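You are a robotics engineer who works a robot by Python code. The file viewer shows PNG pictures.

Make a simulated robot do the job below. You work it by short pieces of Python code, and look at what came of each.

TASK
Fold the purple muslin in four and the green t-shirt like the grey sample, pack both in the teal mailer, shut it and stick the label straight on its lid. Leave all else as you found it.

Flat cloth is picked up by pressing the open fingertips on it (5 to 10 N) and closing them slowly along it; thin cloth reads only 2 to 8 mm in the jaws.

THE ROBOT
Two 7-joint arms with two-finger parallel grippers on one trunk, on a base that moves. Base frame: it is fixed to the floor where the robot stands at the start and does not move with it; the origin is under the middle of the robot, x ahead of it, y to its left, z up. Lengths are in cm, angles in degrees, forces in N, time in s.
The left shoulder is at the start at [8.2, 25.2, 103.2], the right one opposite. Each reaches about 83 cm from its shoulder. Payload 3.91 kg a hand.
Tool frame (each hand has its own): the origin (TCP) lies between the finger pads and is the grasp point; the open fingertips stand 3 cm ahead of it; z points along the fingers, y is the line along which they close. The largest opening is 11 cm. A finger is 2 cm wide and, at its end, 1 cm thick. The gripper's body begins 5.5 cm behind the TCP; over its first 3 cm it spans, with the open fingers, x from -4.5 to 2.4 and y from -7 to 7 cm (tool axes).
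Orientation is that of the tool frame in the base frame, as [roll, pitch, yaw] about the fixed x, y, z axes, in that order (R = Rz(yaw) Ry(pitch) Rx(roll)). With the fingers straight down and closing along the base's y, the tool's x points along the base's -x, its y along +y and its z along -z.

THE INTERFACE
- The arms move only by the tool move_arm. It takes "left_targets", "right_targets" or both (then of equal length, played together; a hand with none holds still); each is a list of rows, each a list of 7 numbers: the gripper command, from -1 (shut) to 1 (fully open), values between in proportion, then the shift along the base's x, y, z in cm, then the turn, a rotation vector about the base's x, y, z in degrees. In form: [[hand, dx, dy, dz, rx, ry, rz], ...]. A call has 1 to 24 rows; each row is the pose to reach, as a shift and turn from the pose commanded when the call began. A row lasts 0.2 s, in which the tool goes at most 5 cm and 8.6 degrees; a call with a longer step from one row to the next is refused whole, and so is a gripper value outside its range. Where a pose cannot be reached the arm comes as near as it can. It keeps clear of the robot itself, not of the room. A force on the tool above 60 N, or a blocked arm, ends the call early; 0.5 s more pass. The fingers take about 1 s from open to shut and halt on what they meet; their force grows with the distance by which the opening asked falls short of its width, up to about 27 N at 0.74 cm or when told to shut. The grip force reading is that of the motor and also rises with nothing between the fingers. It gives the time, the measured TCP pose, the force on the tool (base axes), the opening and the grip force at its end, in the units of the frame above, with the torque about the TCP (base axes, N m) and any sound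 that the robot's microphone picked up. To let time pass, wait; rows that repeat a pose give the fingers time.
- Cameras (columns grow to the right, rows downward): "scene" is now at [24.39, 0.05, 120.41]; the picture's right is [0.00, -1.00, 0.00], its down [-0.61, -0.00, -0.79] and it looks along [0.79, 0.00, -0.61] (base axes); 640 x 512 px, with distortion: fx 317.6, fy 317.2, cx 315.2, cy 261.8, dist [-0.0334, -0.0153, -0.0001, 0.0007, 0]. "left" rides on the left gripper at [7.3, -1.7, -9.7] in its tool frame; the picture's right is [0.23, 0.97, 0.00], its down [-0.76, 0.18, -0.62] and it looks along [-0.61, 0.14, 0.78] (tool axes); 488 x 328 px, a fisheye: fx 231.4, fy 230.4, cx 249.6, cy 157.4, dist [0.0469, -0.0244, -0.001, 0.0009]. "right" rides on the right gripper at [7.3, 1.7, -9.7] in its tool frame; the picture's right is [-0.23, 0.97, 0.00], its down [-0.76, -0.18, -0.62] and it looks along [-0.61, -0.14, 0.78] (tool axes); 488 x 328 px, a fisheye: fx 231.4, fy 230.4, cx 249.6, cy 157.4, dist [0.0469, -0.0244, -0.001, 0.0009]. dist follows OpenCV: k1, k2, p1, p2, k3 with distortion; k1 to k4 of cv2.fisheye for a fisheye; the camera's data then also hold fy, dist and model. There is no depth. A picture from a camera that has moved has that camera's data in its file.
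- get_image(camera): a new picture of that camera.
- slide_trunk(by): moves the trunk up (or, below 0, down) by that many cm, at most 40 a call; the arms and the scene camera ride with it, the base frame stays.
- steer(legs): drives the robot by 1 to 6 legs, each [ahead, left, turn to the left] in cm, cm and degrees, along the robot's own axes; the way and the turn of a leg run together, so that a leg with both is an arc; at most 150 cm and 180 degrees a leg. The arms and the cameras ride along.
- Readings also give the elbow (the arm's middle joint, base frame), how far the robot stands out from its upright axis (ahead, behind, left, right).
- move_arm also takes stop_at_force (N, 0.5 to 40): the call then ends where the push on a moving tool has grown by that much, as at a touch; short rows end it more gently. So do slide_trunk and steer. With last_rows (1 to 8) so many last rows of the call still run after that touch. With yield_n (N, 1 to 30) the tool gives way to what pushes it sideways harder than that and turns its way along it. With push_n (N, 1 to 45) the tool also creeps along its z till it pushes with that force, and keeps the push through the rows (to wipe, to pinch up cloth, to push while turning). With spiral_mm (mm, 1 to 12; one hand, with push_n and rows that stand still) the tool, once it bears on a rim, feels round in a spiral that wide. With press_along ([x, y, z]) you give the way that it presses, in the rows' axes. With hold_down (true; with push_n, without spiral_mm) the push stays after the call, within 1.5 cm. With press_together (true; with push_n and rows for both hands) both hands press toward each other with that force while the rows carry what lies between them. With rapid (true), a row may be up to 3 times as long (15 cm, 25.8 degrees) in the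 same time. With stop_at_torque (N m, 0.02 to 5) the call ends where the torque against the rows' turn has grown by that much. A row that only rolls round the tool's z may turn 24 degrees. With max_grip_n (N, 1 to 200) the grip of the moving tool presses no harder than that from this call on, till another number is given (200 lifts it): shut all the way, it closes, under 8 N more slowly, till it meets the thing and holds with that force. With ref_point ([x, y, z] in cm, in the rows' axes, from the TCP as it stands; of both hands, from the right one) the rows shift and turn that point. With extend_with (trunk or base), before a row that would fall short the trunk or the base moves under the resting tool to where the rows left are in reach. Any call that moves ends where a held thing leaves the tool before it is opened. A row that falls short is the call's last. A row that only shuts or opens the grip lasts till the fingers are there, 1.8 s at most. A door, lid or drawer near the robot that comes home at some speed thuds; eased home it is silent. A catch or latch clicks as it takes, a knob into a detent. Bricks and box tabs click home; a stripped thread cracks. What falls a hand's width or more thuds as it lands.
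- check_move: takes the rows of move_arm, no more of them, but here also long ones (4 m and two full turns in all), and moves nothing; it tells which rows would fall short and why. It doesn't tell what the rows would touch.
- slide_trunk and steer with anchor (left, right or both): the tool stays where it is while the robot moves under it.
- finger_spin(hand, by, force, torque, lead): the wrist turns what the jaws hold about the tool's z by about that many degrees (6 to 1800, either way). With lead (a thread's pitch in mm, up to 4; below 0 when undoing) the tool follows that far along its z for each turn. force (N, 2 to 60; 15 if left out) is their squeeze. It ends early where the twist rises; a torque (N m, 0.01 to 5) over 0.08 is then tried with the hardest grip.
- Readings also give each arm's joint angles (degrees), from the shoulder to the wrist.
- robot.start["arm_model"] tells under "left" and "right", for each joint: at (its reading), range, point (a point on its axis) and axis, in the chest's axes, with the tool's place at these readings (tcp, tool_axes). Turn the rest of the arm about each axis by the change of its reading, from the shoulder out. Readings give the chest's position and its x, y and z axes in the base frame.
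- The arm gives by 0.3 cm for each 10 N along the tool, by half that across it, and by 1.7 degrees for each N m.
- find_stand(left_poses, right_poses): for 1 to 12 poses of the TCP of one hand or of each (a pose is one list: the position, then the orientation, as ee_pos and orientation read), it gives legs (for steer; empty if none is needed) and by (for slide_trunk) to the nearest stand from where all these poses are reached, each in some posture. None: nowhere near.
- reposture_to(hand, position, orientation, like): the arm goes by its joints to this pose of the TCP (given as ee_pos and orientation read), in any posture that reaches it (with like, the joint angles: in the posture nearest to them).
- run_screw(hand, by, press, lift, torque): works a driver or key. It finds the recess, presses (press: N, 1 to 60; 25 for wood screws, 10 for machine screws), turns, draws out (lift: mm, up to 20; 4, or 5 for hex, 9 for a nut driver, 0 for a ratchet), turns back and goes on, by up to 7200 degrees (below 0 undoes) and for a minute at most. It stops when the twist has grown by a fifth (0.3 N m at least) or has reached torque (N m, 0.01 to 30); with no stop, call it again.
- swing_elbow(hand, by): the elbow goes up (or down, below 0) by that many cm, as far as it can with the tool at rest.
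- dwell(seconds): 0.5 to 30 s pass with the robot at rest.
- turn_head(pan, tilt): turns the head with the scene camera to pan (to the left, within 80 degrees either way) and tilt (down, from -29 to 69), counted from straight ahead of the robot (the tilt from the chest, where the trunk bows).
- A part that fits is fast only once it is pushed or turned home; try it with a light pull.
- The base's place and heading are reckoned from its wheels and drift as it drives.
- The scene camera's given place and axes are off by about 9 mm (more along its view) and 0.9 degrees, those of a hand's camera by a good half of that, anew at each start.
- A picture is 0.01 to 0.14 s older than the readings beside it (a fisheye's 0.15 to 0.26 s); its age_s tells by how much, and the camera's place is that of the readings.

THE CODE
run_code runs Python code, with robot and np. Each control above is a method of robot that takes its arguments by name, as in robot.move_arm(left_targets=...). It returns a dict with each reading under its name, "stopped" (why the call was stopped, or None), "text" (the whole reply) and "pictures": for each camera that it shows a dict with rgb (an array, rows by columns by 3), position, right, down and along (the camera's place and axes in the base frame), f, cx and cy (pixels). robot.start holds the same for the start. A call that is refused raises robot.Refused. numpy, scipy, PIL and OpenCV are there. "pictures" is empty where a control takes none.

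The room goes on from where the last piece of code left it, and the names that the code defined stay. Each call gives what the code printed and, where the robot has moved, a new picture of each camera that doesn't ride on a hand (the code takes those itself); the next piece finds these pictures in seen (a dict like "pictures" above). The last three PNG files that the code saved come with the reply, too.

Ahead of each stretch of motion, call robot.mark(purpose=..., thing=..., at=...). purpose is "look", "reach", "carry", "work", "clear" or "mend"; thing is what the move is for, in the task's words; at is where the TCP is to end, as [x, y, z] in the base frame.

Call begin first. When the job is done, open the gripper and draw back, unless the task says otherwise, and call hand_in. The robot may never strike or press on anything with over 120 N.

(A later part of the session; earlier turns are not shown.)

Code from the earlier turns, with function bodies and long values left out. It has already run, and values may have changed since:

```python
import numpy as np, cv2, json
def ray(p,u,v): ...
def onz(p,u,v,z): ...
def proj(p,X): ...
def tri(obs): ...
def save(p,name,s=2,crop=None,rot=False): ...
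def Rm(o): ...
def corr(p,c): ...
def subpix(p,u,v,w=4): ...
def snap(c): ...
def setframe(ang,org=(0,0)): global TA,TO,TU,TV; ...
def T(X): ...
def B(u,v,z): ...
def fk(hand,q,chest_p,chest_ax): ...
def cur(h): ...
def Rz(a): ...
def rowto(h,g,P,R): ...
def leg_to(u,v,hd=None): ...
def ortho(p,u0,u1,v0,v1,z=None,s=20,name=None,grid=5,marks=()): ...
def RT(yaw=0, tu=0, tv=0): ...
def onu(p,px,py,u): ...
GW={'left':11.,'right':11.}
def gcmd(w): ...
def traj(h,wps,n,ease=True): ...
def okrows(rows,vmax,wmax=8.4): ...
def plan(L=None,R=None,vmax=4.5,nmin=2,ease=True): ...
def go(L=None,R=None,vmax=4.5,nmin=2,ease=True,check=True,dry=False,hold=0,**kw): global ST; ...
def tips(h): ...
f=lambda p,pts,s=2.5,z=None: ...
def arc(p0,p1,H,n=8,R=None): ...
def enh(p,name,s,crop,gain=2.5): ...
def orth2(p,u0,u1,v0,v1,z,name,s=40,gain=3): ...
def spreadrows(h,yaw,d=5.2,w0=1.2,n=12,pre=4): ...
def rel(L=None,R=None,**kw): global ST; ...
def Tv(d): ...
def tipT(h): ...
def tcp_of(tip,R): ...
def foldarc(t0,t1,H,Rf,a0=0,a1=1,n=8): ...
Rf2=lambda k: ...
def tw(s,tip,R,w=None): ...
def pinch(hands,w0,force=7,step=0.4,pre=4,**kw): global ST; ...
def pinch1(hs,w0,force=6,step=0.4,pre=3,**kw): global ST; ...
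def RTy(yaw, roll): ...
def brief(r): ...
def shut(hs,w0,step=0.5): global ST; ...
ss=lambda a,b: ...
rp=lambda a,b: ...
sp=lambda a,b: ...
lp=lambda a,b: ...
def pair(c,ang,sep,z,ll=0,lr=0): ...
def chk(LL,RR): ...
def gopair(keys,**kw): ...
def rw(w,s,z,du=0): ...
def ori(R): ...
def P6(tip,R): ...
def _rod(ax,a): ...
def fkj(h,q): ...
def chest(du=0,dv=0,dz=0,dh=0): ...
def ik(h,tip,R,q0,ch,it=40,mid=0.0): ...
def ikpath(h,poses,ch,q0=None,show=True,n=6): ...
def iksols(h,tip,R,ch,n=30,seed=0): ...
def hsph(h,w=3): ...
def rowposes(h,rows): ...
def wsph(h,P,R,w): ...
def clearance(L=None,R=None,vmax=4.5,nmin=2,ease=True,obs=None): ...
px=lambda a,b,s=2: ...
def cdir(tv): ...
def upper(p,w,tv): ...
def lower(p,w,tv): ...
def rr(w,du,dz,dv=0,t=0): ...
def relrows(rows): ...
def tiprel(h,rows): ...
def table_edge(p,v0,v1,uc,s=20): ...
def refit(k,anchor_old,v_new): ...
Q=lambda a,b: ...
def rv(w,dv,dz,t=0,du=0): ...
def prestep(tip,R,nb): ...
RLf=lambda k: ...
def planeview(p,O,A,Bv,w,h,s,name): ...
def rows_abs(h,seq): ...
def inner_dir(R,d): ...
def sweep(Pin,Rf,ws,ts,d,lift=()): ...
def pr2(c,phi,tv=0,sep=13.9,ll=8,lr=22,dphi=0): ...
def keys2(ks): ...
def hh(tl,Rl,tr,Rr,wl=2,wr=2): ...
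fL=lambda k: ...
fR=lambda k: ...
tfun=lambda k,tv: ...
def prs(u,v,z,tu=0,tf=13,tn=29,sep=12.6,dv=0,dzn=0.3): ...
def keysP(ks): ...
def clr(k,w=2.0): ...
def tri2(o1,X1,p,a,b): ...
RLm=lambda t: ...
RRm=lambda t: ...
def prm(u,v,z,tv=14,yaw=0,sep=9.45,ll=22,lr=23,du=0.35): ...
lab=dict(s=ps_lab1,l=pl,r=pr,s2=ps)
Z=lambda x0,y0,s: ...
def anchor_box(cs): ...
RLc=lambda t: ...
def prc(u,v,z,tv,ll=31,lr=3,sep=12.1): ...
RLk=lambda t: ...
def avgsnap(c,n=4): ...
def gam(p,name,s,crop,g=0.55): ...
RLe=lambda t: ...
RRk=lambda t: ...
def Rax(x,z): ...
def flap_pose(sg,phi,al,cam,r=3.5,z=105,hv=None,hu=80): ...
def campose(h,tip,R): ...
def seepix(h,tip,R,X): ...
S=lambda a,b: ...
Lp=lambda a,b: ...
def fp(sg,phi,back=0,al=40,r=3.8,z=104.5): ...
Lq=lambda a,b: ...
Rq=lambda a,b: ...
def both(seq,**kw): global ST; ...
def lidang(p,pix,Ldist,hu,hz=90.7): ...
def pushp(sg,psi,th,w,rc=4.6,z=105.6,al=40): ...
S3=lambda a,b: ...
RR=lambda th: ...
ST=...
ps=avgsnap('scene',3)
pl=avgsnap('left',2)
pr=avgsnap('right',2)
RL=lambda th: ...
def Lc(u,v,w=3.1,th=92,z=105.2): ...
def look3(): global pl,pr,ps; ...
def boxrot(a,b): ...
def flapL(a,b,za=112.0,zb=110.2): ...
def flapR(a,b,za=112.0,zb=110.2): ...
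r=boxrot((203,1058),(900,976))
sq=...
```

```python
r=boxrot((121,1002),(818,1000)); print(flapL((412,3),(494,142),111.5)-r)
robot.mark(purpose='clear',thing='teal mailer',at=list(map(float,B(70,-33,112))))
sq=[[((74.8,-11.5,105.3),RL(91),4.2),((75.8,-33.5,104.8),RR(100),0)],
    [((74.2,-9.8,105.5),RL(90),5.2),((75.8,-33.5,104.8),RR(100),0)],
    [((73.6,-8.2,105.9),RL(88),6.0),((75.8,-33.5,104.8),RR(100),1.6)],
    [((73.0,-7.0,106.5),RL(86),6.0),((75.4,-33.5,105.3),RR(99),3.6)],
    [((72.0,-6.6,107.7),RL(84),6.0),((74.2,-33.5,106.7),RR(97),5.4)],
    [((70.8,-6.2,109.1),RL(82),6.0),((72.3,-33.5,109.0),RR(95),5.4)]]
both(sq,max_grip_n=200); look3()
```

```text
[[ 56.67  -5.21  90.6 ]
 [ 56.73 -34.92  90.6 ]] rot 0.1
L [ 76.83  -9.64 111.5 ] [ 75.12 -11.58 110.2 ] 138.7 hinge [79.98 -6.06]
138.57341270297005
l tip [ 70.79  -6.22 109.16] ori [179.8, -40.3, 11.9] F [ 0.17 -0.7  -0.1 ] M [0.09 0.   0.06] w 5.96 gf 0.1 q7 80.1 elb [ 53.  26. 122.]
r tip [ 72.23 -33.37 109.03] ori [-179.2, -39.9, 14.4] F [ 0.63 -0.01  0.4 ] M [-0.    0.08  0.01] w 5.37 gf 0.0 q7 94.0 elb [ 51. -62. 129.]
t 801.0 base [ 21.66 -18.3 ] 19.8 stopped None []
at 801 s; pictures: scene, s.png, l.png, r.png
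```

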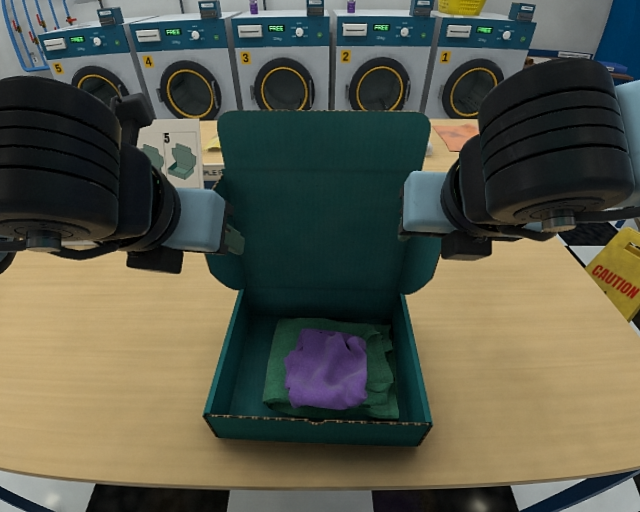

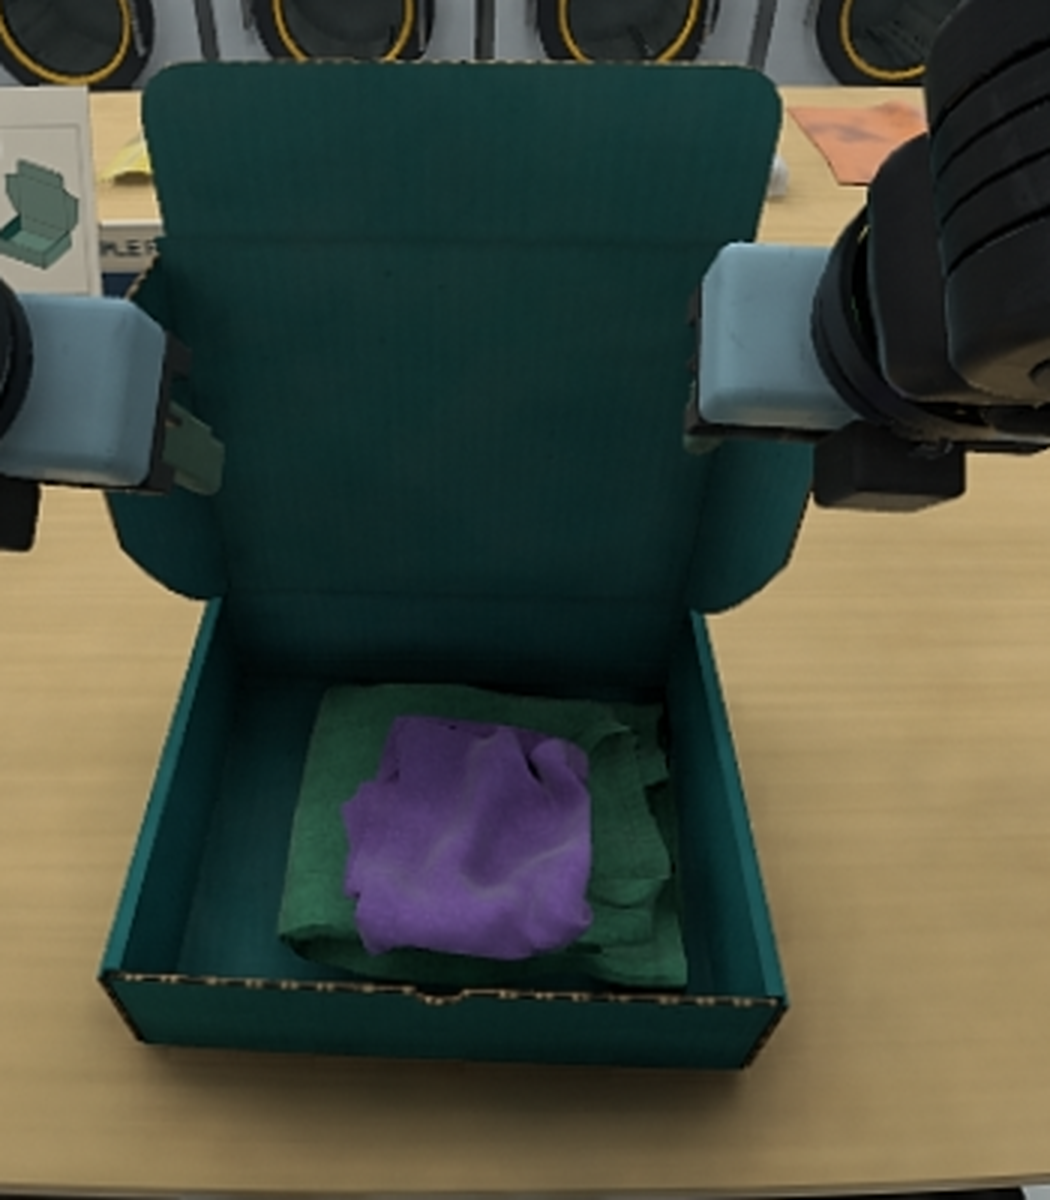

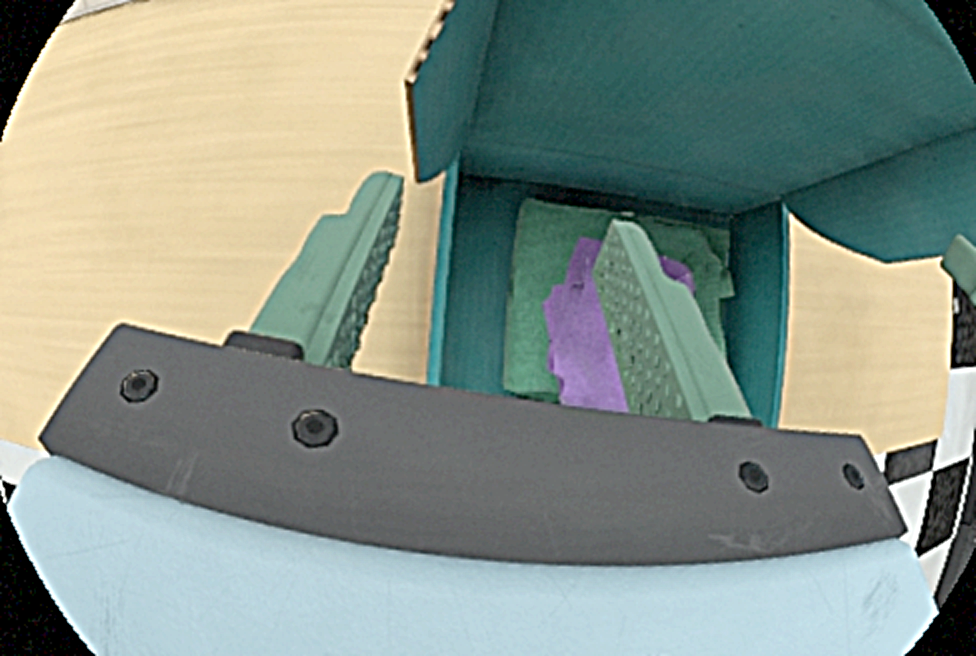

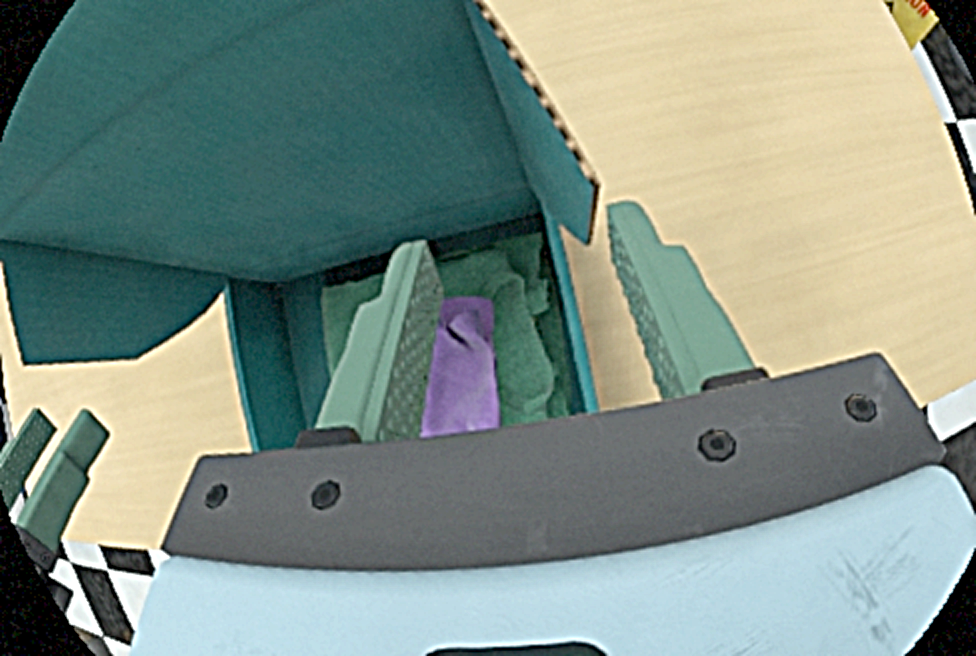

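```python
r=boxrot((100,975),(788,1002)); print(flapL((450,3),(410,82),111.0)-r, flapR((478,3),(596,182),111.6)+r)
print('L low',T(onz(pl,*px(418,180),101)).round(2),'BL',T(onz(pl,*px(447,172),90.6)).round(2),'R low',T(onz(pr,*px(589,244),101)).round(2))
print('lid',lidang(ps,S3(460,63),30.3,80.3),lidang(ps,S3(460,242),22.8,80.3))
```

```text
[[ 57.81  -4.02  90.6 ]
 [ 56.68 -33.61  90.6 ]] rot -2.2
L [ 76.63  -4.28 111.  ] [ 74.33  -3.38 110.2 ] 68.5 hinge [81.17 -6.07]
R [ 79.49 -34.31 111.6 ] [ 73.4  -35.98 110.2 ] 74.7 hinge [ 80.48 -34.04]
70.68526636744072 72.50017103061356
L low [ 74.28  -3.45 101.  ] BL [78.21 -5.02 90.6 ] R low [ 73.12 -36.03 101.  ]
lid -0.1 0.2
at 801 s; pictures: none, as the robot has not moved
```

```python
# box frame from the present front corners
def setbox(FL,FR):
    global BC,BA
    FL=np.array(FL[:2]);FR=np.array(FR[:2]); BA=np.degrees(np.arctan2(FR[0]-FL[0],FL[1]-FR[1])); a=np.radians(BA)
    BC=(FL+FR)/2+11.7*np.array([np.cos(a),np.sin(a)]); print('box centre',BC.round(2),'rot',round(BA,1))
setbox((57.81,-4.02),(56.68,-33.61))
VO={'left':0.0,'right':-0.7}
def bx(a,b,z,h):   # a: along depth from the centre, b: left of the centre
    t=np.radians(BA); return np.array([BC[0]+a*np.cos(t)-b*np.sin(t),BC[1]+VO[h]+a*np.sin(t)+b*np.cos(t),z])
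def bd(a,b,z):
    t=np.radians(BA); return np.array([a*np.cos(t)-b*np.sin(t),a*np.sin(t)+b*np.cos(t),z])
HA=11.6; HZ=90.7; LL_=22.85
def lidf(th):   # th: tilt from upright
    t=np.radians(th); return bd(-np.sin(t),0,np.cos(t)),bd(-np.cos(t),0,-np.sin(t))
def lp(th,s,r,b,h):
    S_,Rn=lidf(th); return bx(HA,b,HZ,h)+s*S_+r*Rn
def tuckp(th,ph,r=3.5,n=0,b=-5,h='right'):
    O=lp(th,LL_,0,b,h); e,nn=lidf(th+ph); return O+r*e+n*nn,Rax(bd(0,1 if h=='right' else -1,0),-e)
def vb(sg,th,rP=3.3,be=27,de=35,s0=17.5,phi=96,back=0,up=0):
    h='left' if sg==1 else 'right'; S_,Rn=lidf(th); Qd=bd(0,sg,0); b=np.radians(be); d=np.radians(de)
    z0=np.sin(b)*Rn-np.cos(b)*Qd; y=np.cos(b)*Rn+np.sin(b)*Qd; z=np.cos(d)*z0-np.sin(d)*S_; x=np.cos(d)*S_+np.sin(d)*z0
    w=(rP+0.15)/np.cos(b); P=lp(th,s0,rP,sg*(13.6+0.15-rP*np.tan(np.radians(phi-90))),h)
    # the tip corner that leads is the one on the +x side
    return P-w/2*y-1.0*x-back*z-up*Rn,Rax(x,z),w
ch=chest()
print('tuck'); q,_=ikpath('right',[(np.array([66,-31,118]),RT(-140,0,32)),tuckp(-1,25,r=11,n=-1.6),tuckp(-1,25),tuckp(-1,60),tuckp(-1,90),tuckp(-1,110),tuckp(-1,125),tuckp(-1,125,r=9)],ch)
for de in(20,35,50):
    print('de',de)
    for h,sg in(('left',1),('right',-1)):
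        ikpath(h,[flap_pose(sg,40,40,-1,r=14,z=112),vb(sg,0,de=de,back=5)[:2],vb(sg,0,de=de)[:2],vb(sg,35,de=de)[:2],vb(sg,65,de=de)[:2]],ch)
```

```text
box centre [ 68.94 -19.26] rot -2.2
tuck
  r [ 66 -31 118] [158.  37. -95. 121. -82.  87.  44.] err 0.0 elb [ 49. -61. 135.]
  r [ 78. -25. 124.] [152.  16. -93.  77. -78.  94. -27.] err 0.0 elb [ 54. -50. 135.]
  r [ 79. -25. 117.] [146.  19. -97.  84. -83.  87. -23.] err 0.0 elb [ 55. -52. 132.]
  r [ 78. -25. 115.] [ 151.   23. -107.  117. -121.   80.   11.] err 0.0 elb [ 54. -54. 133.]
  r [ 77. -25. 114.] [ 146.   16. -121.  127. -160.   99.   35.] err 0.0 elb [ 56. -50. 131.]
  r [ 77. -25. 112.] [ 151.   -6. -145.  122. -162.  111.   63.] err 0.3 elb [ 56. -39. 133.]
  r [ 78. -25. 112.] [ 148.   -8. -145.  115. -162.  113.   62.] err 4.7 elb [ 56. -37. 131.]
  r [ 73. -25. 109.] [ 148.   -9. -145.  122. -162.  113.   64.] err 6.9 elb [ 56. -37. 131.]
de 20
  l [ 71.   4. 112.] [124.  68. -75. 118. -78.  68.   3.] err 0.0 elb [ 42.  36. 118.]
  l [ 82.  -3. 109.] [ 120.   16. -115.   20.    0.  113. -103.] err 0.9 elb [ 60.  13. 117.]
  l [ 80.  -7. 107.] [ 122.   21. -115.   38.   -0.  101. -103.] err 0.0 elb [ 59.  16. 118.]
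  l [ 70.  -6. 103.] [ 134.   49. -117.   96.  -18.   57. -123.] err 0.0 elb [ 50.  30. 122.]
  l [65. -6. 96.] [ 130.   62. -121.  120.  -37.   27. -140.] err 0.0 elb [ 45.  35. 118.]
  r [ 71. -44. 112.] [ 145.   71. -100.  117.  -71.   62.   -3.] err 0.0 elb [ 39. -74. 122.]
  r [ 81. -37. 109.] [116.  27. -88.  33. -22. 108. -95.] err 0.0 elb [ 58. -56. 116.]
  r [ 79. -33. 107.] [114.  32. -88.  51. -22.  96. -92.] err 0.0 elb [ 57. -59. 115.]
  r [ 69. -33. 103.] [ 112.   58.  -87.  101.  -39.   61. -106.] err 0.0 elb [ 48. -70. 115.]
  r [ 64. -33.  96.] [ 104.   71.  -91.  125.  -61.   33. -120.] err 0.0 elb [ 41. -74. 113.]
de 35
  l [ 71.   4. 112.] [124.  68. -75. 118. -78.  68.   3.] err 0.0 elb [ 42.  36. 118.]
  l [ 82.  -3. 110.] [120.  17. -82.  24. -42. 113. -96.] err 0.0 elb [ 60.  13. 119.]
  l [ 80.  -7. 107.] [116.  24. -81.  45. -40. 101. -89.] err 0.0 elb [ 59.  17. 116.]
  l [ 70.  -6. 104.] [111.  54. -80. 106. -59.  62. -89.] err 0.0 elb [ 49.  32. 115.]
  l [65. -6. 97.] [101.  68. -87. 132. -98.  32. -86.] err 0.0 elb [ 42.  36. 112.]
  r [ 71. -44. 112.] [ 145.   71. -100.  117.  -71.   62.   -3.] err 0.0 elb [ 39. -74. 122.]
  r [ 80. -37. 110.] [122.  30. -91.  43. -32. 103. -91.] err 0.0 elb [ 58. -58. 119.]
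  r [ 79. -33. 107.] [120.  33. -91.  56. -33.  93. -88.] err 0.0 elb [ 57. -59. 118.]
  r [ 69. -33. 104.] [121.  60. -92. 111. -55.  55. -89.] err 0.0 elb [ 47. -71. 117.]
  r [ 64. -33.  97.] [ 114.   73. -102.  137. -106.   27.  -75.] err 0.0 elb [ 40. -75. 114.]
de 50
  l [ 71.   4. 112.] [124.  68. -75. 118. -78.  68.   3.] err 0.0 elb [ 42.  36. 118.]
  l [ 81.  -4. 111.] [122.  20. -75.  39. -57. 109. -87.] err 0.0 elb [ 59.  15. 120.]
  l [ 80.  -6. 108.] [118.  24. -75.  53. -57. 101. -82.] err 0.0 elb [ 59.  17. 117.]
  l [ 70.  -6. 104.] [111.  53. -74. 115. -79.  66. -70.] err 0.0 elb [ 50.  32. 115.]
  l [65. -6. 97.] [  94.   67.  -80.  142. -134.   44.  -53.] err 0.1 elb [ 42.  36. 110.]
  r [ 71. -44. 112.] [ 145.   71. -100.  117.  -71.   62.   -3.] err 0.0 elb [ 39. -74. 122.]
  r [ 80. -36. 111.] [129.  30. -93.  51. -42. 100. -86.] err 0.0 elb [ 57. -58. 122.]
  r [ 79. -34. 108.] [126.  32. -94.  62. -43.  92. -82.] err 0.0 elb [ 57. -59. 121.]
  r [ 69. -33. 104.] [131.  59. -98. 119. -74.  54. -68.] err 0.0 elb [ 47. -71. 120.]
  r [ 64. -33.  97.] [ 115.   70. -104.  142. -138.   37.  -44.] err 1.8 elb [ 42. -74. 115.]
at 801 s; pictures: none, as the robot has not moved
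```

```python
def tuckp(th,ph,r=3.5,n=0,b=-2,al=28,back=0):
    O=lp(th,LL_,0,b,'right'); e,nn=lidf(th+ph); a=np.radians(al); bb=bd(0,1,0)
    z=-e*np.cos(a)+bb*np.sin(a); return O+r*e+n*nn-back*z,Rax(bb*np.cos(a)+e*np.sin(a),z)
ikpath('right',[(np.array([68,-33,116]),RT(-150,8,34)),tuckp(-0.5,25,n=-1.6,back=7),tuckp(-0.5,25),tuckp(-0.5,60),tuckp(-0.5,90),tuckp(-0.5,110),tuckp(-0.5,128),tuckp(-0.5,70,back=6)],ch)
OB3=dict(lid=((80.0,-33.8,90),(81.4,-5.8,121.2)),fl=((73.8,-6.2,95),(81,-3.2,111.5)),fr=((73,-36.2,95),(80.5,-33.8,111.5)))
L=[tw(0.22,(67.8,-4.6,112.4),RL(72),6),tw(0.55,(71,4,112.5),RL(35),6),tw(1,*vb(1,0,back=7)[:2],5)]
R=[tw(0.2,(69.5,-33,112.8),RR(88),5.4),tw(0.58,(70,-29,121),RT(-140,14,30),5.4),tw(1,*tuckp(-0.5,25,n=-1.6,back=7.5),5.4)]
print(L[-1][1],tuckp(-0.5,25,n=-1.6,back=7.5)[0])
clearance(L,R,obs=OB3); go(L,R,dry=True)
```

```text
r [ 68 -33 116] [154.  46. -97. 125. -87.  78.  49.] err 0.0 elb [ 47. -66. 131.]
  r [ 78. -26. 123.] [144.  33. -87.  89. -72.  73. -33.] err 0.0 elb [ 53. -59. 130.]
  r [ 79. -22. 117.] [139.  31. -90.  92. -78.  65. -29.] err 0.0 elb [ 55. -58. 128.]
  r [ 78. -22. 115.] [ 139.   38.  -99.  122. -131.   55.    1.] err 0.0 elb [ 53. -62. 126.]
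  r [ 77. -22. 114.] [  45.  -21.   -8.  130. -162.   67. -114.] err 2.5 elb [ 41. -31.  87.]
  r [ 77. -22. 112.] [  36.  -17.  -14.  125. -157.   38. -128.] err 0.0 elb [ 36. -34.  85.]
  r [ 78. -22. 111.] [  40.    4.  -24.  114. -142.    4. -135.] err 0.0 elb [ 39. -45.  84.]
  r [ 72. -25. 117.] [  71.    3.  -23.  137. -162.  103.  -62.] err 0.0 elb [ 53. -45.  94.]
[ 83.71   0.52 113.12] [ 77.78 -25.82 123.42]
n 25 hand-hand [13. 13. 14. 14. 15. 15. 16. 17. 19. 22. 25. 27. 28. 28. 28. 29. 29. 29. 29. 28. 28. 28. 27. 26. 26.] {('lid', 'l'): (4.2, 24), ('lid', 'r'): (3.2, 22), ('fl', 'l'): (2.4, 0), ('fr', 'r'): (0.9, 0)}
CHECK n= 25 left hand would fall short: row 24 (row 24: joint 6 at its end (1 is at the shoulder); short by 0.7 cm and 2.0 degrees; no clear posture reaches the last pose from here; it does with the base 10.0 cm ahead and 0.0 to the left; it does with the tool turned by [-3.0, -17.0, 25.0] degrees about the base axes; with extend_with the robot looks for a place from which the rows are in reach)
at 801 s; pictures: scene
```

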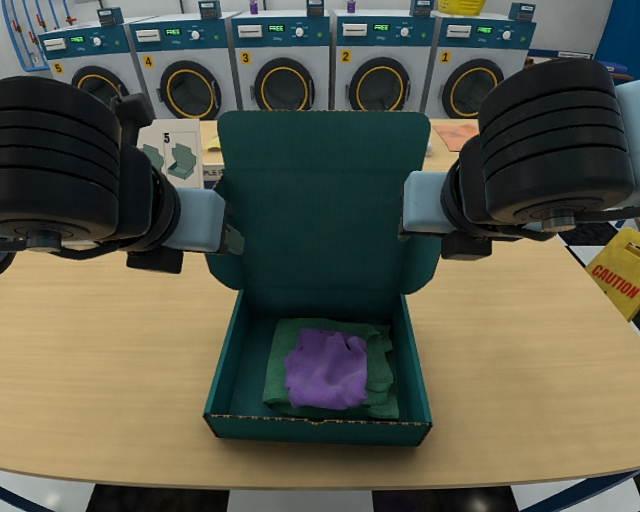

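```python
for al,b in((0,-5),(0,0),(12,-4),(20,-2),(28,-2),(40,-2),(-15,-7)):
    seq=[((69.5,-33,112.8),RR(88)),((70,-29,121),RT(-140,14,30)),tuckp(-0.5,25,n=-1.6,back=7.5,al=al,b=b)]+[tuckp(-0.5,p,al=al,b=b) for p in(25,33,41,49,57,65,73,81,89,97,105,113,121,129)]
    print(al,b,chk(None,[(np.array(p,float),R_) for p,R_ in seq])[:210])
```

```text
0 -5 right hand would fall short: row 16, 17 (row 16: joint 3, 5, 6 at its end (1 is at the shoulder); short by 1.0 cm and 9.0 degrees; another posture of the arm reaches the last pose; with extend_with the robot lo
0 0 right hand would fall short: row 16, 17 (row 16: the arm would meet the robot's body; short by 0.9 cm and 9.0 degrees; another posture of the arm reaches the last pose; with extend_with the robot looks for a pl
12 -4 right hand would fall short: row 13, 14, 15, 16, 17 (row 13: joint 3, 5 at its end (1 is at the shoulder); short by 0.4 cm and 3.0 degrees; another posture of the arm reaches the last pose; with extend_with the
20 -2 right hand would fall short: row 12, 13, 14, 15, 16, 17 (row 12: joint 5 at its end (1 is at the shoulder); short by 0.8 cm and 9.0 degrees; another posture of the arm reaches the last pose; with extend_with th
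28 -2 right hand would fall short: row 12, 13, 14, 15, 16, 17 (row 12: joint 5 at its end (1 is at the shoulder); short by 1.0 cm and 10.0 degrees; another posture of the arm reaches the last pose; with extend_with t
40 -2 every row is in reach
-15 -7 right hand would fall short: row 15, 16, 17 (row 15: the arm would meet the robot's body; short by 0.4 cm and 3.0 degrees; another posture of the arm reaches the last pose; with extend_with the robot looks for
at 801 s; pictures: scene
```

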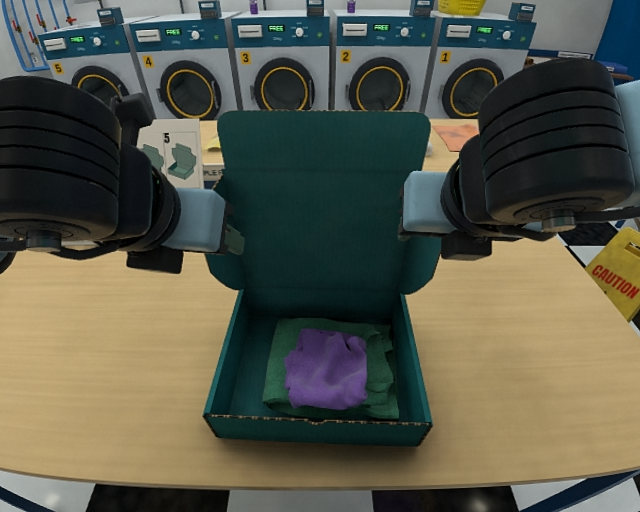

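```python
def armpts(h,q,ch):
    P,Rr,pts,J=fkj(h,q); cp,C=ch; return [T(C@p+cp).round(0) for p in(pts[0],pts[3],pts[5],pts[6])]
for al,b in((40,0),(48,1),(0,-5)):
    q,_=ikpath('right',[(np.array([69.5,-33,112.8]),RR(88)),(np.array([70,-29,121]),RT(-140,14,30)),tuckp(-0.5,25,n=-1.6,back=7.5,al=al,b=b)],ch,show=False)
    for p in(25,50,70,85,100,112,124):
        q,e=ikpath('right',[tuckp(-0.5,p,al=al,b=b)],ch,q0=q,show=False); print(al,p,q.round(0),round(e,1),armpts('right',q,ch)[1:])
print(armpts('right',np.array(ST['right_joint angles']),ch))
```

```text
40 25 [132.  33. -84.  93. -76.  58. -34.] 0.0 [array([ 56., -59., 124.]), array([ 72., -34., 132.]), array([ 74., -31., 128.])]
40 50 [ 132.   40.  -90.  113. -111.   44.  -17.] 0.0 [array([ 54., -63., 124.]), array([ 65., -34., 127.]), array([ 68., -31., 124.])]
40 70 [ 124.   42.  -90.  124. -147.   45.   -5.] 0.0 [array([ 54., -64., 119.]), array([ 61., -34., 121.]), array([ 65., -30., 119.])]
40 85 [  83.   34.  -54.  127. -162.   53.  -37.] 0.0 [array([ 53., -60., 102.]), array([ 60., -34., 116.]), array([ 64., -30., 115.])]
40 100 [  54.   13.  -29.  126. -162.   45.  -83.] 0.0 [array([ 46., -50.,  88.]), array([ 60., -34., 110.]), array([ 64., -30., 111.])]
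40 112 [  50.   14.  -29.  122. -162.   28.  -93.] 0.0 [array([ 44., -50.,  87.]), array([ 61., -34., 106.]), array([ 65., -30., 108.])]
40 124 [  50.   17.  -33.  115. -162.    9.  -99.] 0.0 [array([ 43., -52.,  87.]), array([ 63., -34., 102.]), array([ 67., -30., 105.])]
48 25 [128.  34. -82.  94. -73.  52. -39.] 0.0 [array([ 56., -60., 122.]), array([ 73., -35., 130.]), array([ 74., -31., 127.])]
48 50 [ 128.   41.  -88.  112. -106.   36.  -26.] 0.0 [array([ 54., -63., 122.]), array([ 66., -35., 125.]), array([ 69., -31., 123.])]
48 70 [ 118.   43.  -85.  121. -143.   35.  -14.] 0.0 [array([ 54., -64., 117.]), array([ 63., -35., 120.]), array([ 67., -31., 119.])]
48 85 [  99.   42.  -72.  123. -162.   36.  -22.] 0.0 [array([ 53., -64., 109.]), array([ 62., -35., 115.]), array([ 66., -31., 115.])]
48 100 [  70.   31.  -46.  122. -162.   32.  -60.] 0.0 [array([ 50., -59.,  96.]), array([ 62., -35., 111.]), array([ 66., -31., 111.])]
48 112 [  62.   27.  -41.  119. -162.   21.  -77.] 0.0 [array([ 47., -57.,  92.]), array([ 63., -35., 107.]), array([ 67., -31., 108.])]
48 124 [  59.   26.  -41.  113. -162.    6.  -89.] 0.0 [array([ 47., -57.,  91.]), array([ 65., -35., 103.]), array([ 68., -31., 106.])]
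0 25 [146.  19. -97.  85. -84.  87. -22.] 0.0 [array([ 55., -52., 132.]), array([ 70., -25., 137.]), array([ 72., -25., 132.])]
0 50 [ 150.   24. -103.  110. -109.   79.    2.] 0.0 [array([ 54., -54., 133.]), array([ 61., -25., 130.]), array([ 65., -25., 127.])]
0 70 [ 150.   22. -111.  123. -135.   85.   21.] 0.0 [array([ 54., -54., 133.]), array([ 57., -24., 122.]), array([ 62., -25., 121.])]
0 85 [ 147.   18. -118.  127. -154.   96.   32.] 0.0 [array([ 56., -51., 131.]), array([ 55., -24., 116.]), array([ 61., -25., 115.])]
0 100 [ 152.    4. -136.  126. -162.  104.   53.] 0.0 [array([ 56., -44., 133.]), array([ 55., -24., 109.]), array([ 61., -25., 110.])]
0 112 [ 150.   -7. -145.  121. -162.  113.   63.] 0.7 [array([ 56., -38., 132.]), array([ 57., -24., 105.]), array([ 62., -24., 107.])]
0 124 [ 148.   -8. -145.  115. -162.  113.   62.] 4.5 [array([ 56., -37., 131.]), array([ 58., -22., 104.]), array([ 64., -23., 106.])]
[array([ 27., -37., 115.]), array([ 51., -62., 129.]), array([ 58., -32., 126.]), array([ 62., -33., 122.])]
at 801 s; pictures: none, as the robot has not moved
```

```python
tk=lambda ph,**k:tuckp(-0.5,ph,al=0,b=-4.5,**k)
L=[tw(0.22,(67.8,-4.6,112.4),RL(72),6),tw(0.55,(71,4,112.5),RL(35),6),tw(1,(79,3.5,111.5),flap_pose(1,0,50,-1)[1],5)]
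R=[tw(0.2,(69.5,-33,112.8),RR(88),5.4),tw(0.58,(70,-29,121),RT(-140,0,32),5.4),tw(1,*tk(25,n=-1.6,back=7),5.4)]
clearance(L,R,obs=OB3)
robot.mark(purpose='reach',thing='teal mailer',at=list(map(float,B(*tcp_of(*tk(25))))))
go(L,R); look3()
```

```text
n 20 hand-hand [13. 14. 14. 15. 15. 16. 18. 21. 24. 27. 28. 28. 27. 26. 26. 25. 25. 24. 24. 24.] {('lid', 'r'): (3.9, 19), ('fl', 'l'): (2.5, 0), ('fr', 'r'): (0.9, 0)}
rows 20
l tip [ 79.02   3.56 111.5 ] ori [179.9, -49.9, -70.3] F [ 0.5  -0.39  0.2 ] M [ 0.08  0.05 -0.06] w 5.03 gf 0.0 q7 -59.3 elb [ 51.  30. 116.]
r tip [ 77.76 -24.78 123.79] ori [155.9, 0.0, 107.4] F [ 0.28 -0.42 -0.4 ] M [0.05 0.   0.05] w 5.37 gf 0.2 q7 -26.0 elb [ 55. -50. 133.]
t 806.2 base [ 21.66 -18.3 ] 19.8 stopped None []
at 806 s; pictures: scene, s.png, l.png, r.png
```

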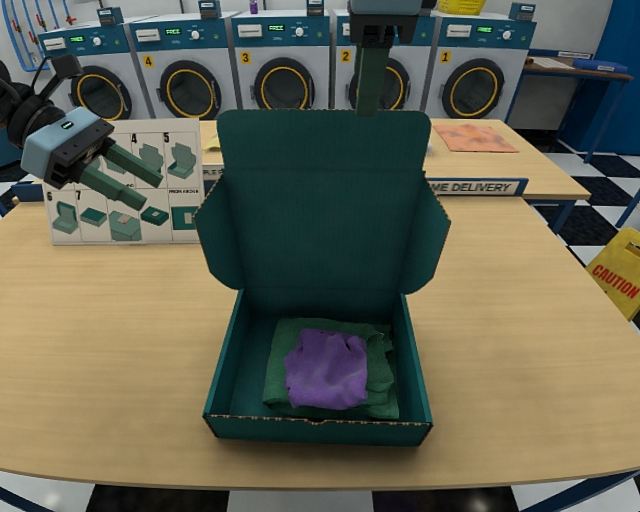

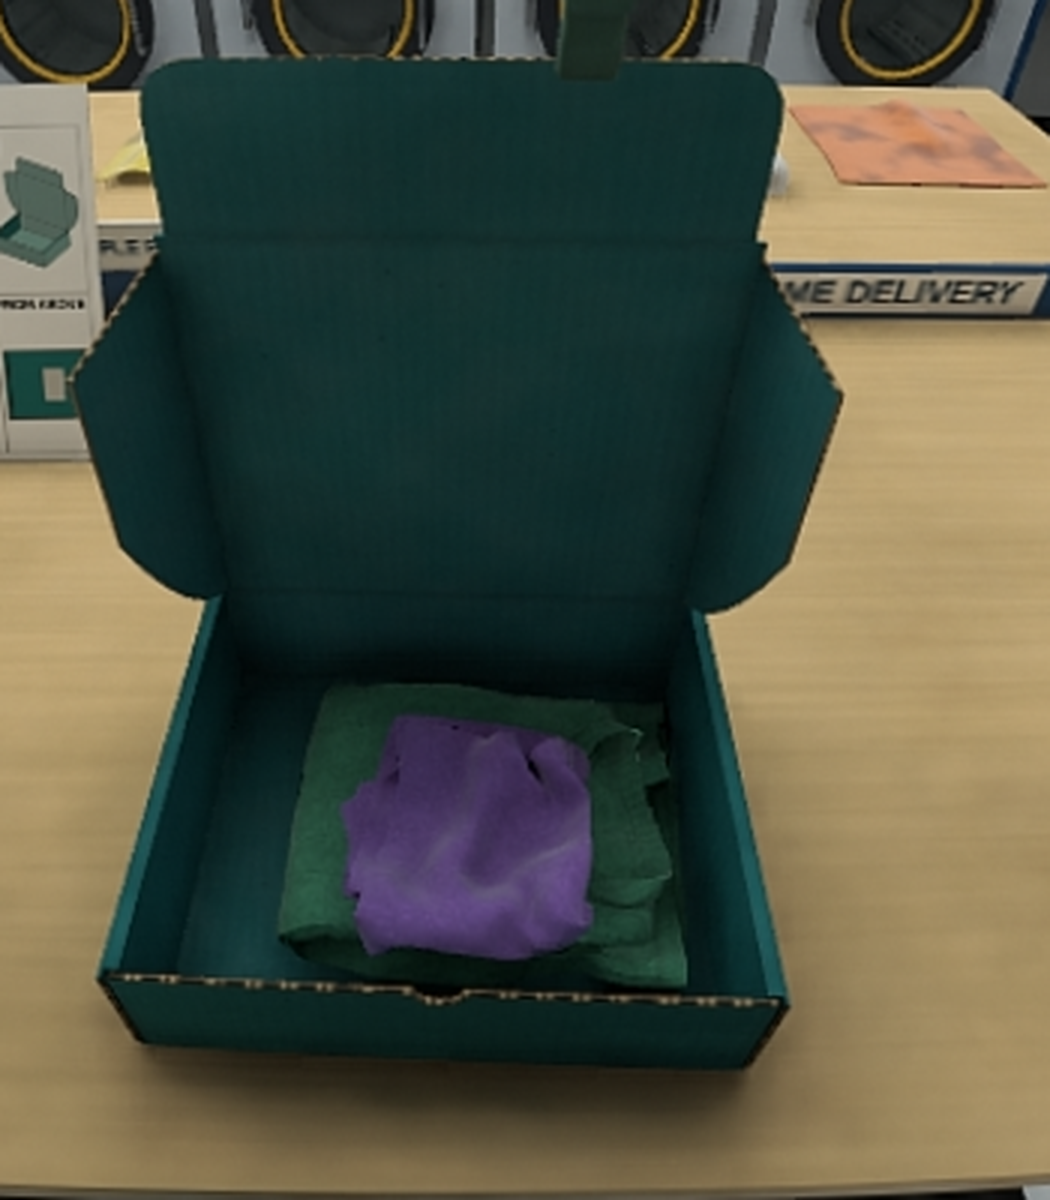

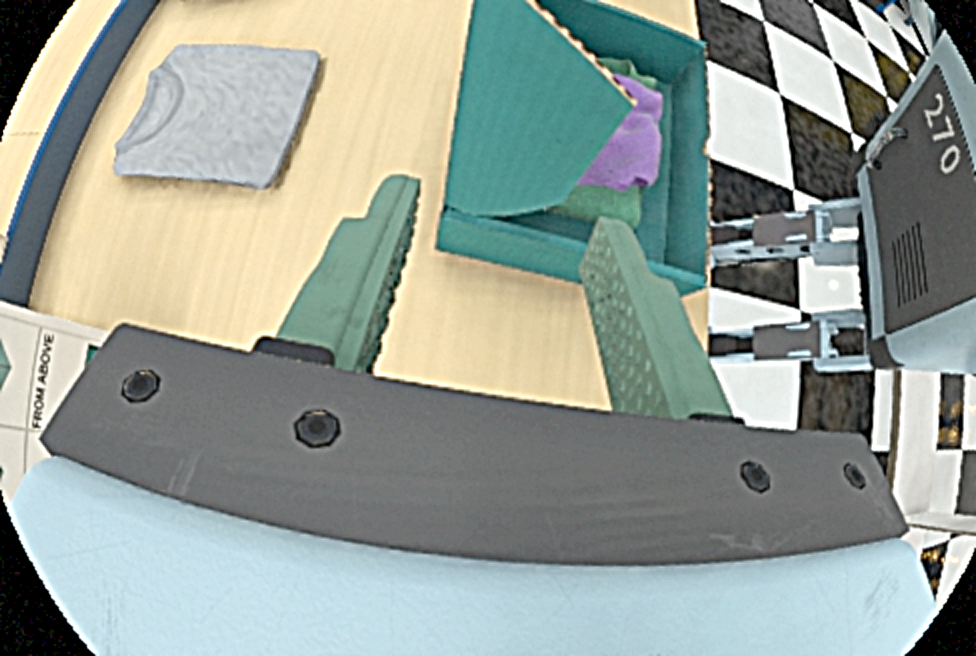

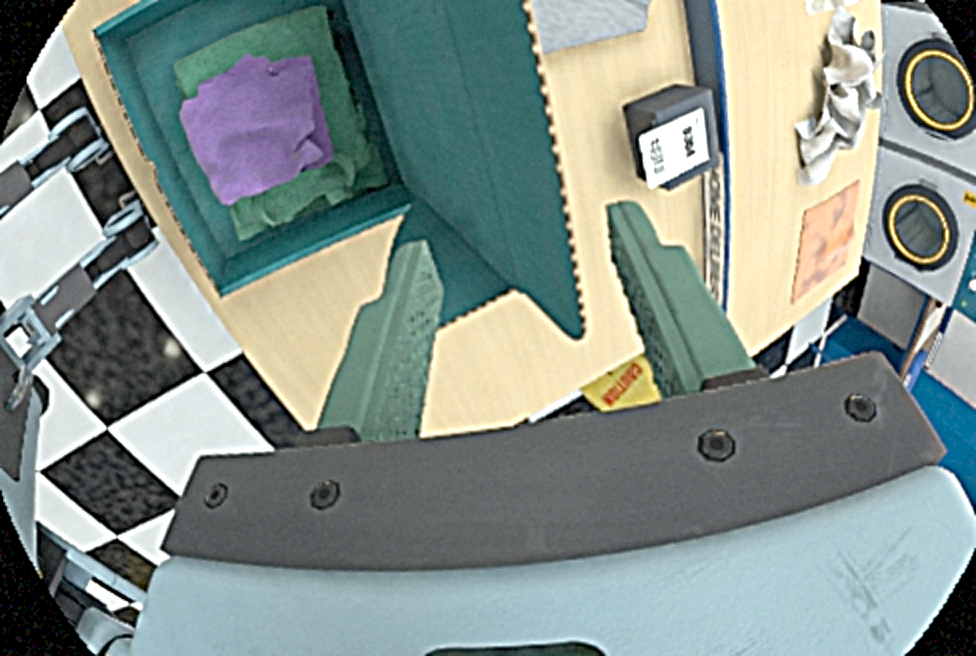

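```python
lab['r4']=pr; lab['s4']=ps
print([T(onz(pr,*px(*a),121.1)).round(2) for a in((527,5),(565,210),(582,320))])
print('model',[lp(-0.5,30.45,0,b,'right').round(2) for b in(3,-4.5,-11)])
for b in(3,-4.5,-13): print('root',np.round(2*proj(pr,B(*lp(-0.5,LL_,0,b,'right'))),0))
print([T(x).round(2) for x in tips('right')]); gam(pr,'r.png',4,(160,0,340,190),g=0.6)
```

```text
[array([ 81.18, -18.07, 121.1 ]), array([ 80.78, -25.64, 121.1 ]), array([ 80.52, -31.13, 121.1 ])]
model [array([ 80.91, -17.42, 121.15]), array([ 80.62, -24.91, 121.15]), array([ 80.37, -31.41, 121.15])]
root [[440.   7.]]
root [[480. 153.]]
root [[515. 286.]]
[array([ 75.35, -23.68, 122.7 ]), array([ 75.27, -25.68, 122.7 ]), array([ 80.25, -23.88, 124.89]), array([ 80.17, -25.88, 124.89])]
at 806 s; pictures: r.png
```

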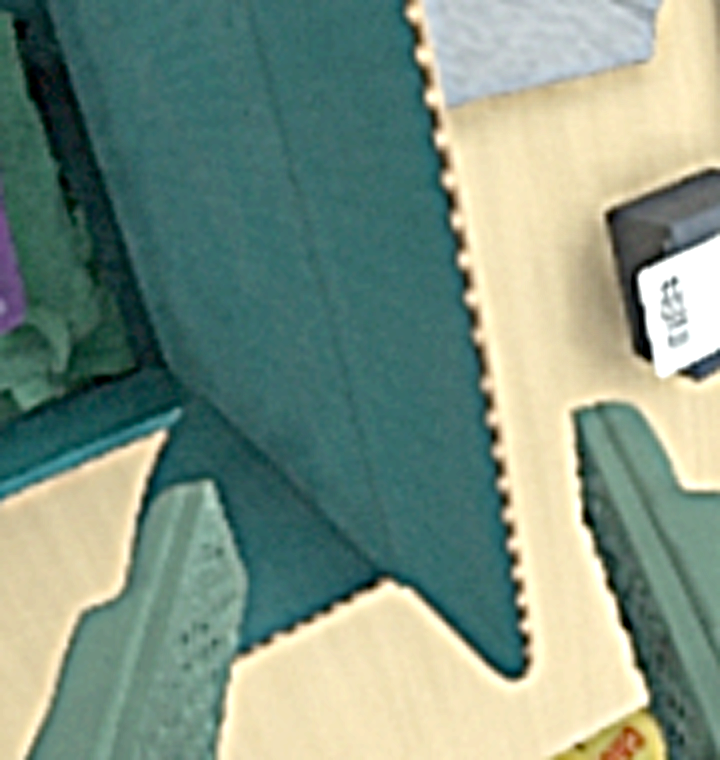

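```python
def one(h,sq,**kw):
    global ST
    a={h+'_targets':rows_abs(h,sq)}; t=robot.check_move(**a)['text']
    if 'every' not in t: print(t); return False
    ST=robot.move_arm(**a,**kw); GW[h]=sq[-1][2]; brief(ST); return True
sq=[(*tk(25,n=-1.6,back=5),5.2),(*tk(25,n=-1.6,back=2.5),4.8),(*tk(25,n=-1.5,back=0.5),4.4),(*tk(26,n=-1.1),3.4),(*tk(29,n=-0.6),2.2),(*tk(33,n=-0.2),1.2),(*tk(39),0.65)]+[(*tk(p),0.65) for p in(47,55,63,70)]
robot.mark(purpose='work',thing='teal mailer',at=list(map(float,B(*tcp_of(*tk(112))))))
one('right',sq); look3()
```

```text
l tip [ 79.02   3.52 111.47] ori [179.9, -49.9, -70.3] F [ 0.46 -0.48  0.5 ] M [ 0.1   0.05 -0.06] w 5.03 gf 0.1 q7 -59.3 elb [ 51.  30. 116.]
r tip [ 77.51 -24.84 115.25] ori [121.9, 0.0, 107.6] F [ 1.74 -0.2   0.6 ] M [0.04 0.38 0.08] w 0.55 gf 3.1 q7 8.4 elb [ 55. -55. 131.]
t 808.9 base [ 21.66 -18.3 ] 19.8 stopped stopped in row 10 (right hand): the held thing left the tool; the commanded pose is now the measured one ['stopped in row 10 (right hand): the held thing left the tool; the commanded pose is now the measured one']
at 809 s; pictures: scene, s.png, l.png, r.png
```

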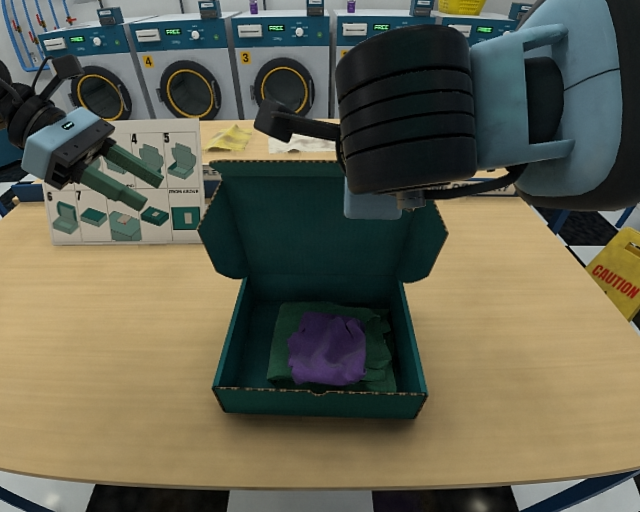

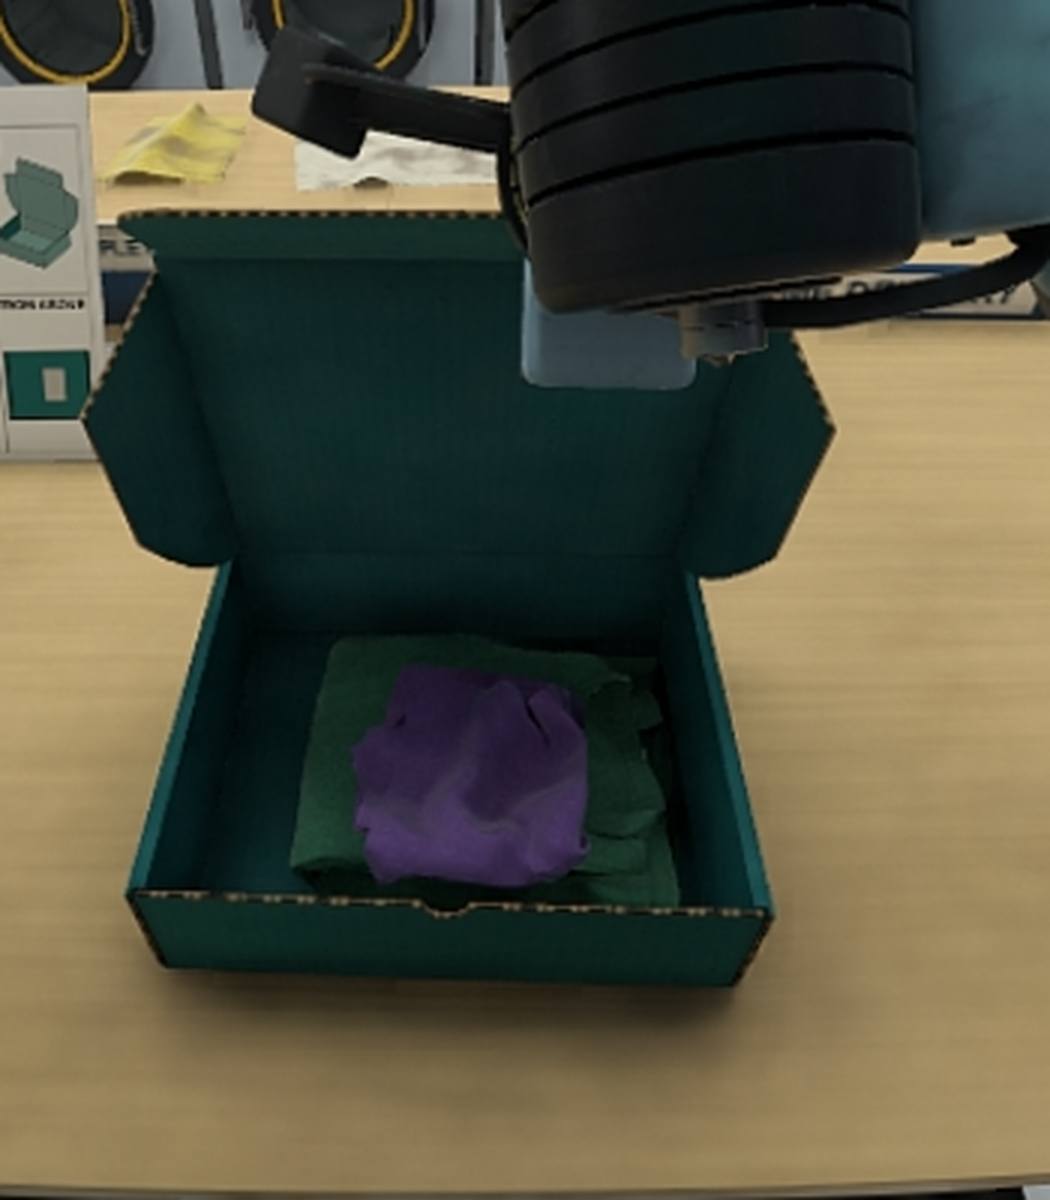

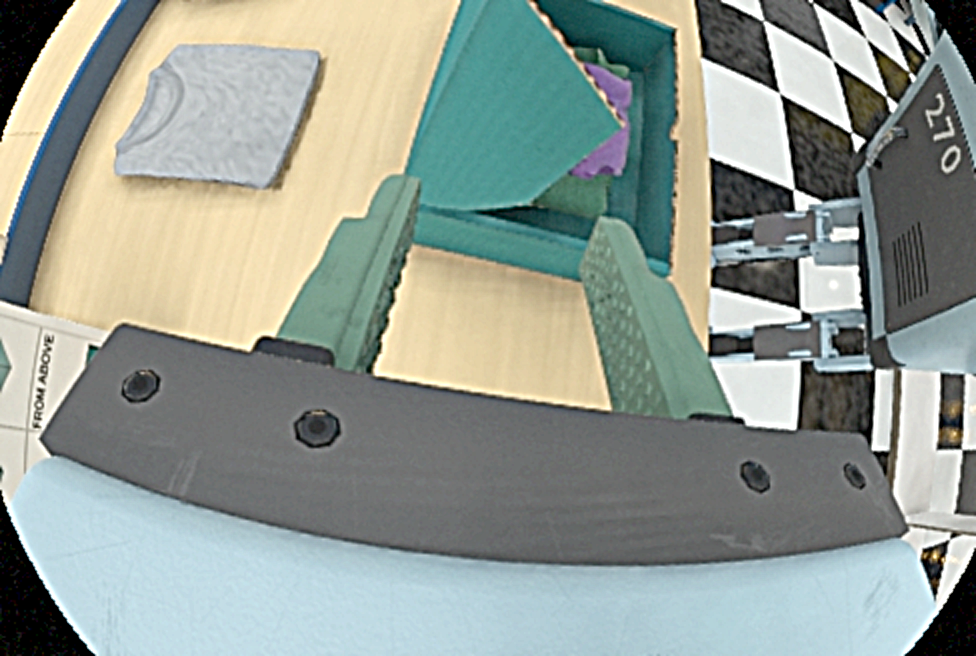

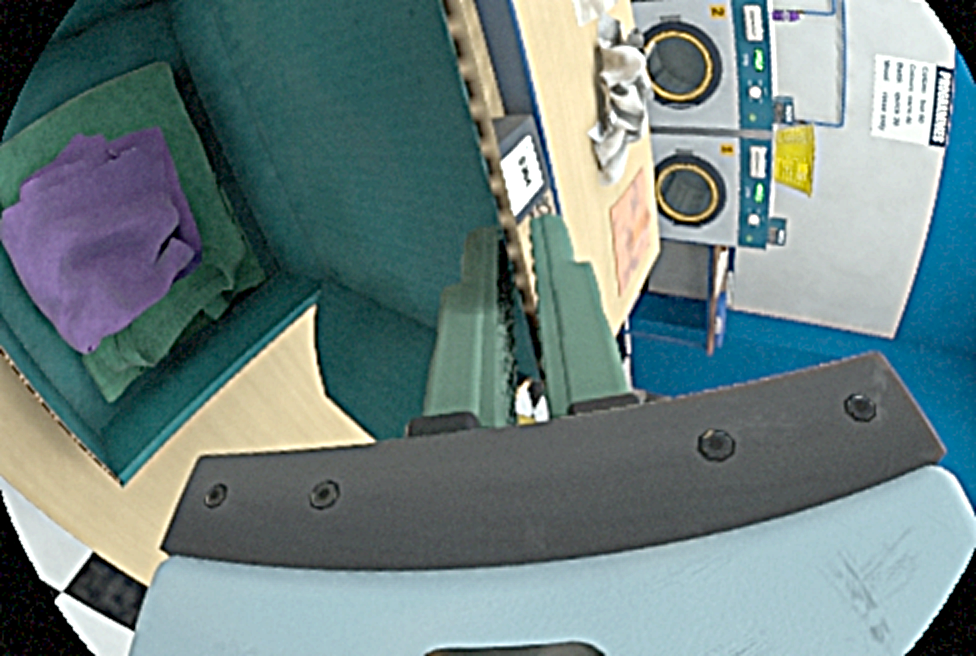

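```python
def remeasure(FL,FR):
    cs=np.array([T(onz(ps,*S3(*x),90.6)) for x in(FL,FR)]); print(cs.round(2),'width',np.linalg.norm(cs[0]-cs[1]).round(2)); setbox(cs[0],cs[1])
remeasure((127,890),(774,910))
print('hinge',T(onz(ps,*S3(460,555),90.7)).round(2),'BL',T(onz(ps,*S3(222,567),90.6)).round(2))
hu=BC[0]+11.45
th=lidang(ps,S3(400,262),22.85,hu); print('th',th,'root',lp(th,LL_,0,-4.5,'right').round(2),'tip',tipT('right'))
print('left cam FL',T(onz(pl,*px(668,277),90.6)).round(2),'right cam FR',T(onz(pr,*px(122,485),90.6)).round(2),'BR',T(onz(pr,*px(320,286),90.6)).round(2))
```

```text
[[ 61.7   -4.35  90.6 ]
 [ 60.72 -34.    90.6 ]] width 29.66
box centre [ 72.9  -19.56] rot -1.9
hinge [ 83.59 -20.1   90.7 ] BL [82.69 -5.28 90.6 ]
th 12.8 root [ 79.29 -24.97 112.98] tip [ 77.51 -24.84 115.25]
left cam FL [61.81 -3.91 90.6 ] right cam FR [ 60.66 -34.49  90.6 ] BR [ 82.64 -34.62  90.6 ]
at 809 s; pictures: none, as the robot has not moved
```

```python
ps=avgsnap('scene',8); gam(ps,'s.png',4,(180,145,470,430),g=0.5)
im=cv2.imread('s.png')
def dot(im,p,X,c,off,s):
    q=proj(p,B(*X))[0]; cv2.circle(im,(int((q[0]+0.5-off[0])*s),int((q[1]+0.5-off[1])*s)),3,c,-1)
for b in(-13.6,-7,0,7,13.6):
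    dot(im,ps,lp(0,0,0,b,'left'),(0,0,255),(180,145),4); dot(im,ps,lp(9.5,LL_,0,b,'left'),(0,255,255),(180,145),4); dot(im,ps,lp(9.5,LL_,0,b,'left')+7.6*lidf(55)[0],(255,0,255),(180,145),4)
for a in(-11.7,11.7):
    for b in(-14.8,14.8):
        for z in(82,90.6): dot(im,ps,bx(a,b,z,'left'),(255,0,0),(180,145),4)
cv2.imwrite('s.png',im)
```

```text
at 809 s; pictures: s.png
```

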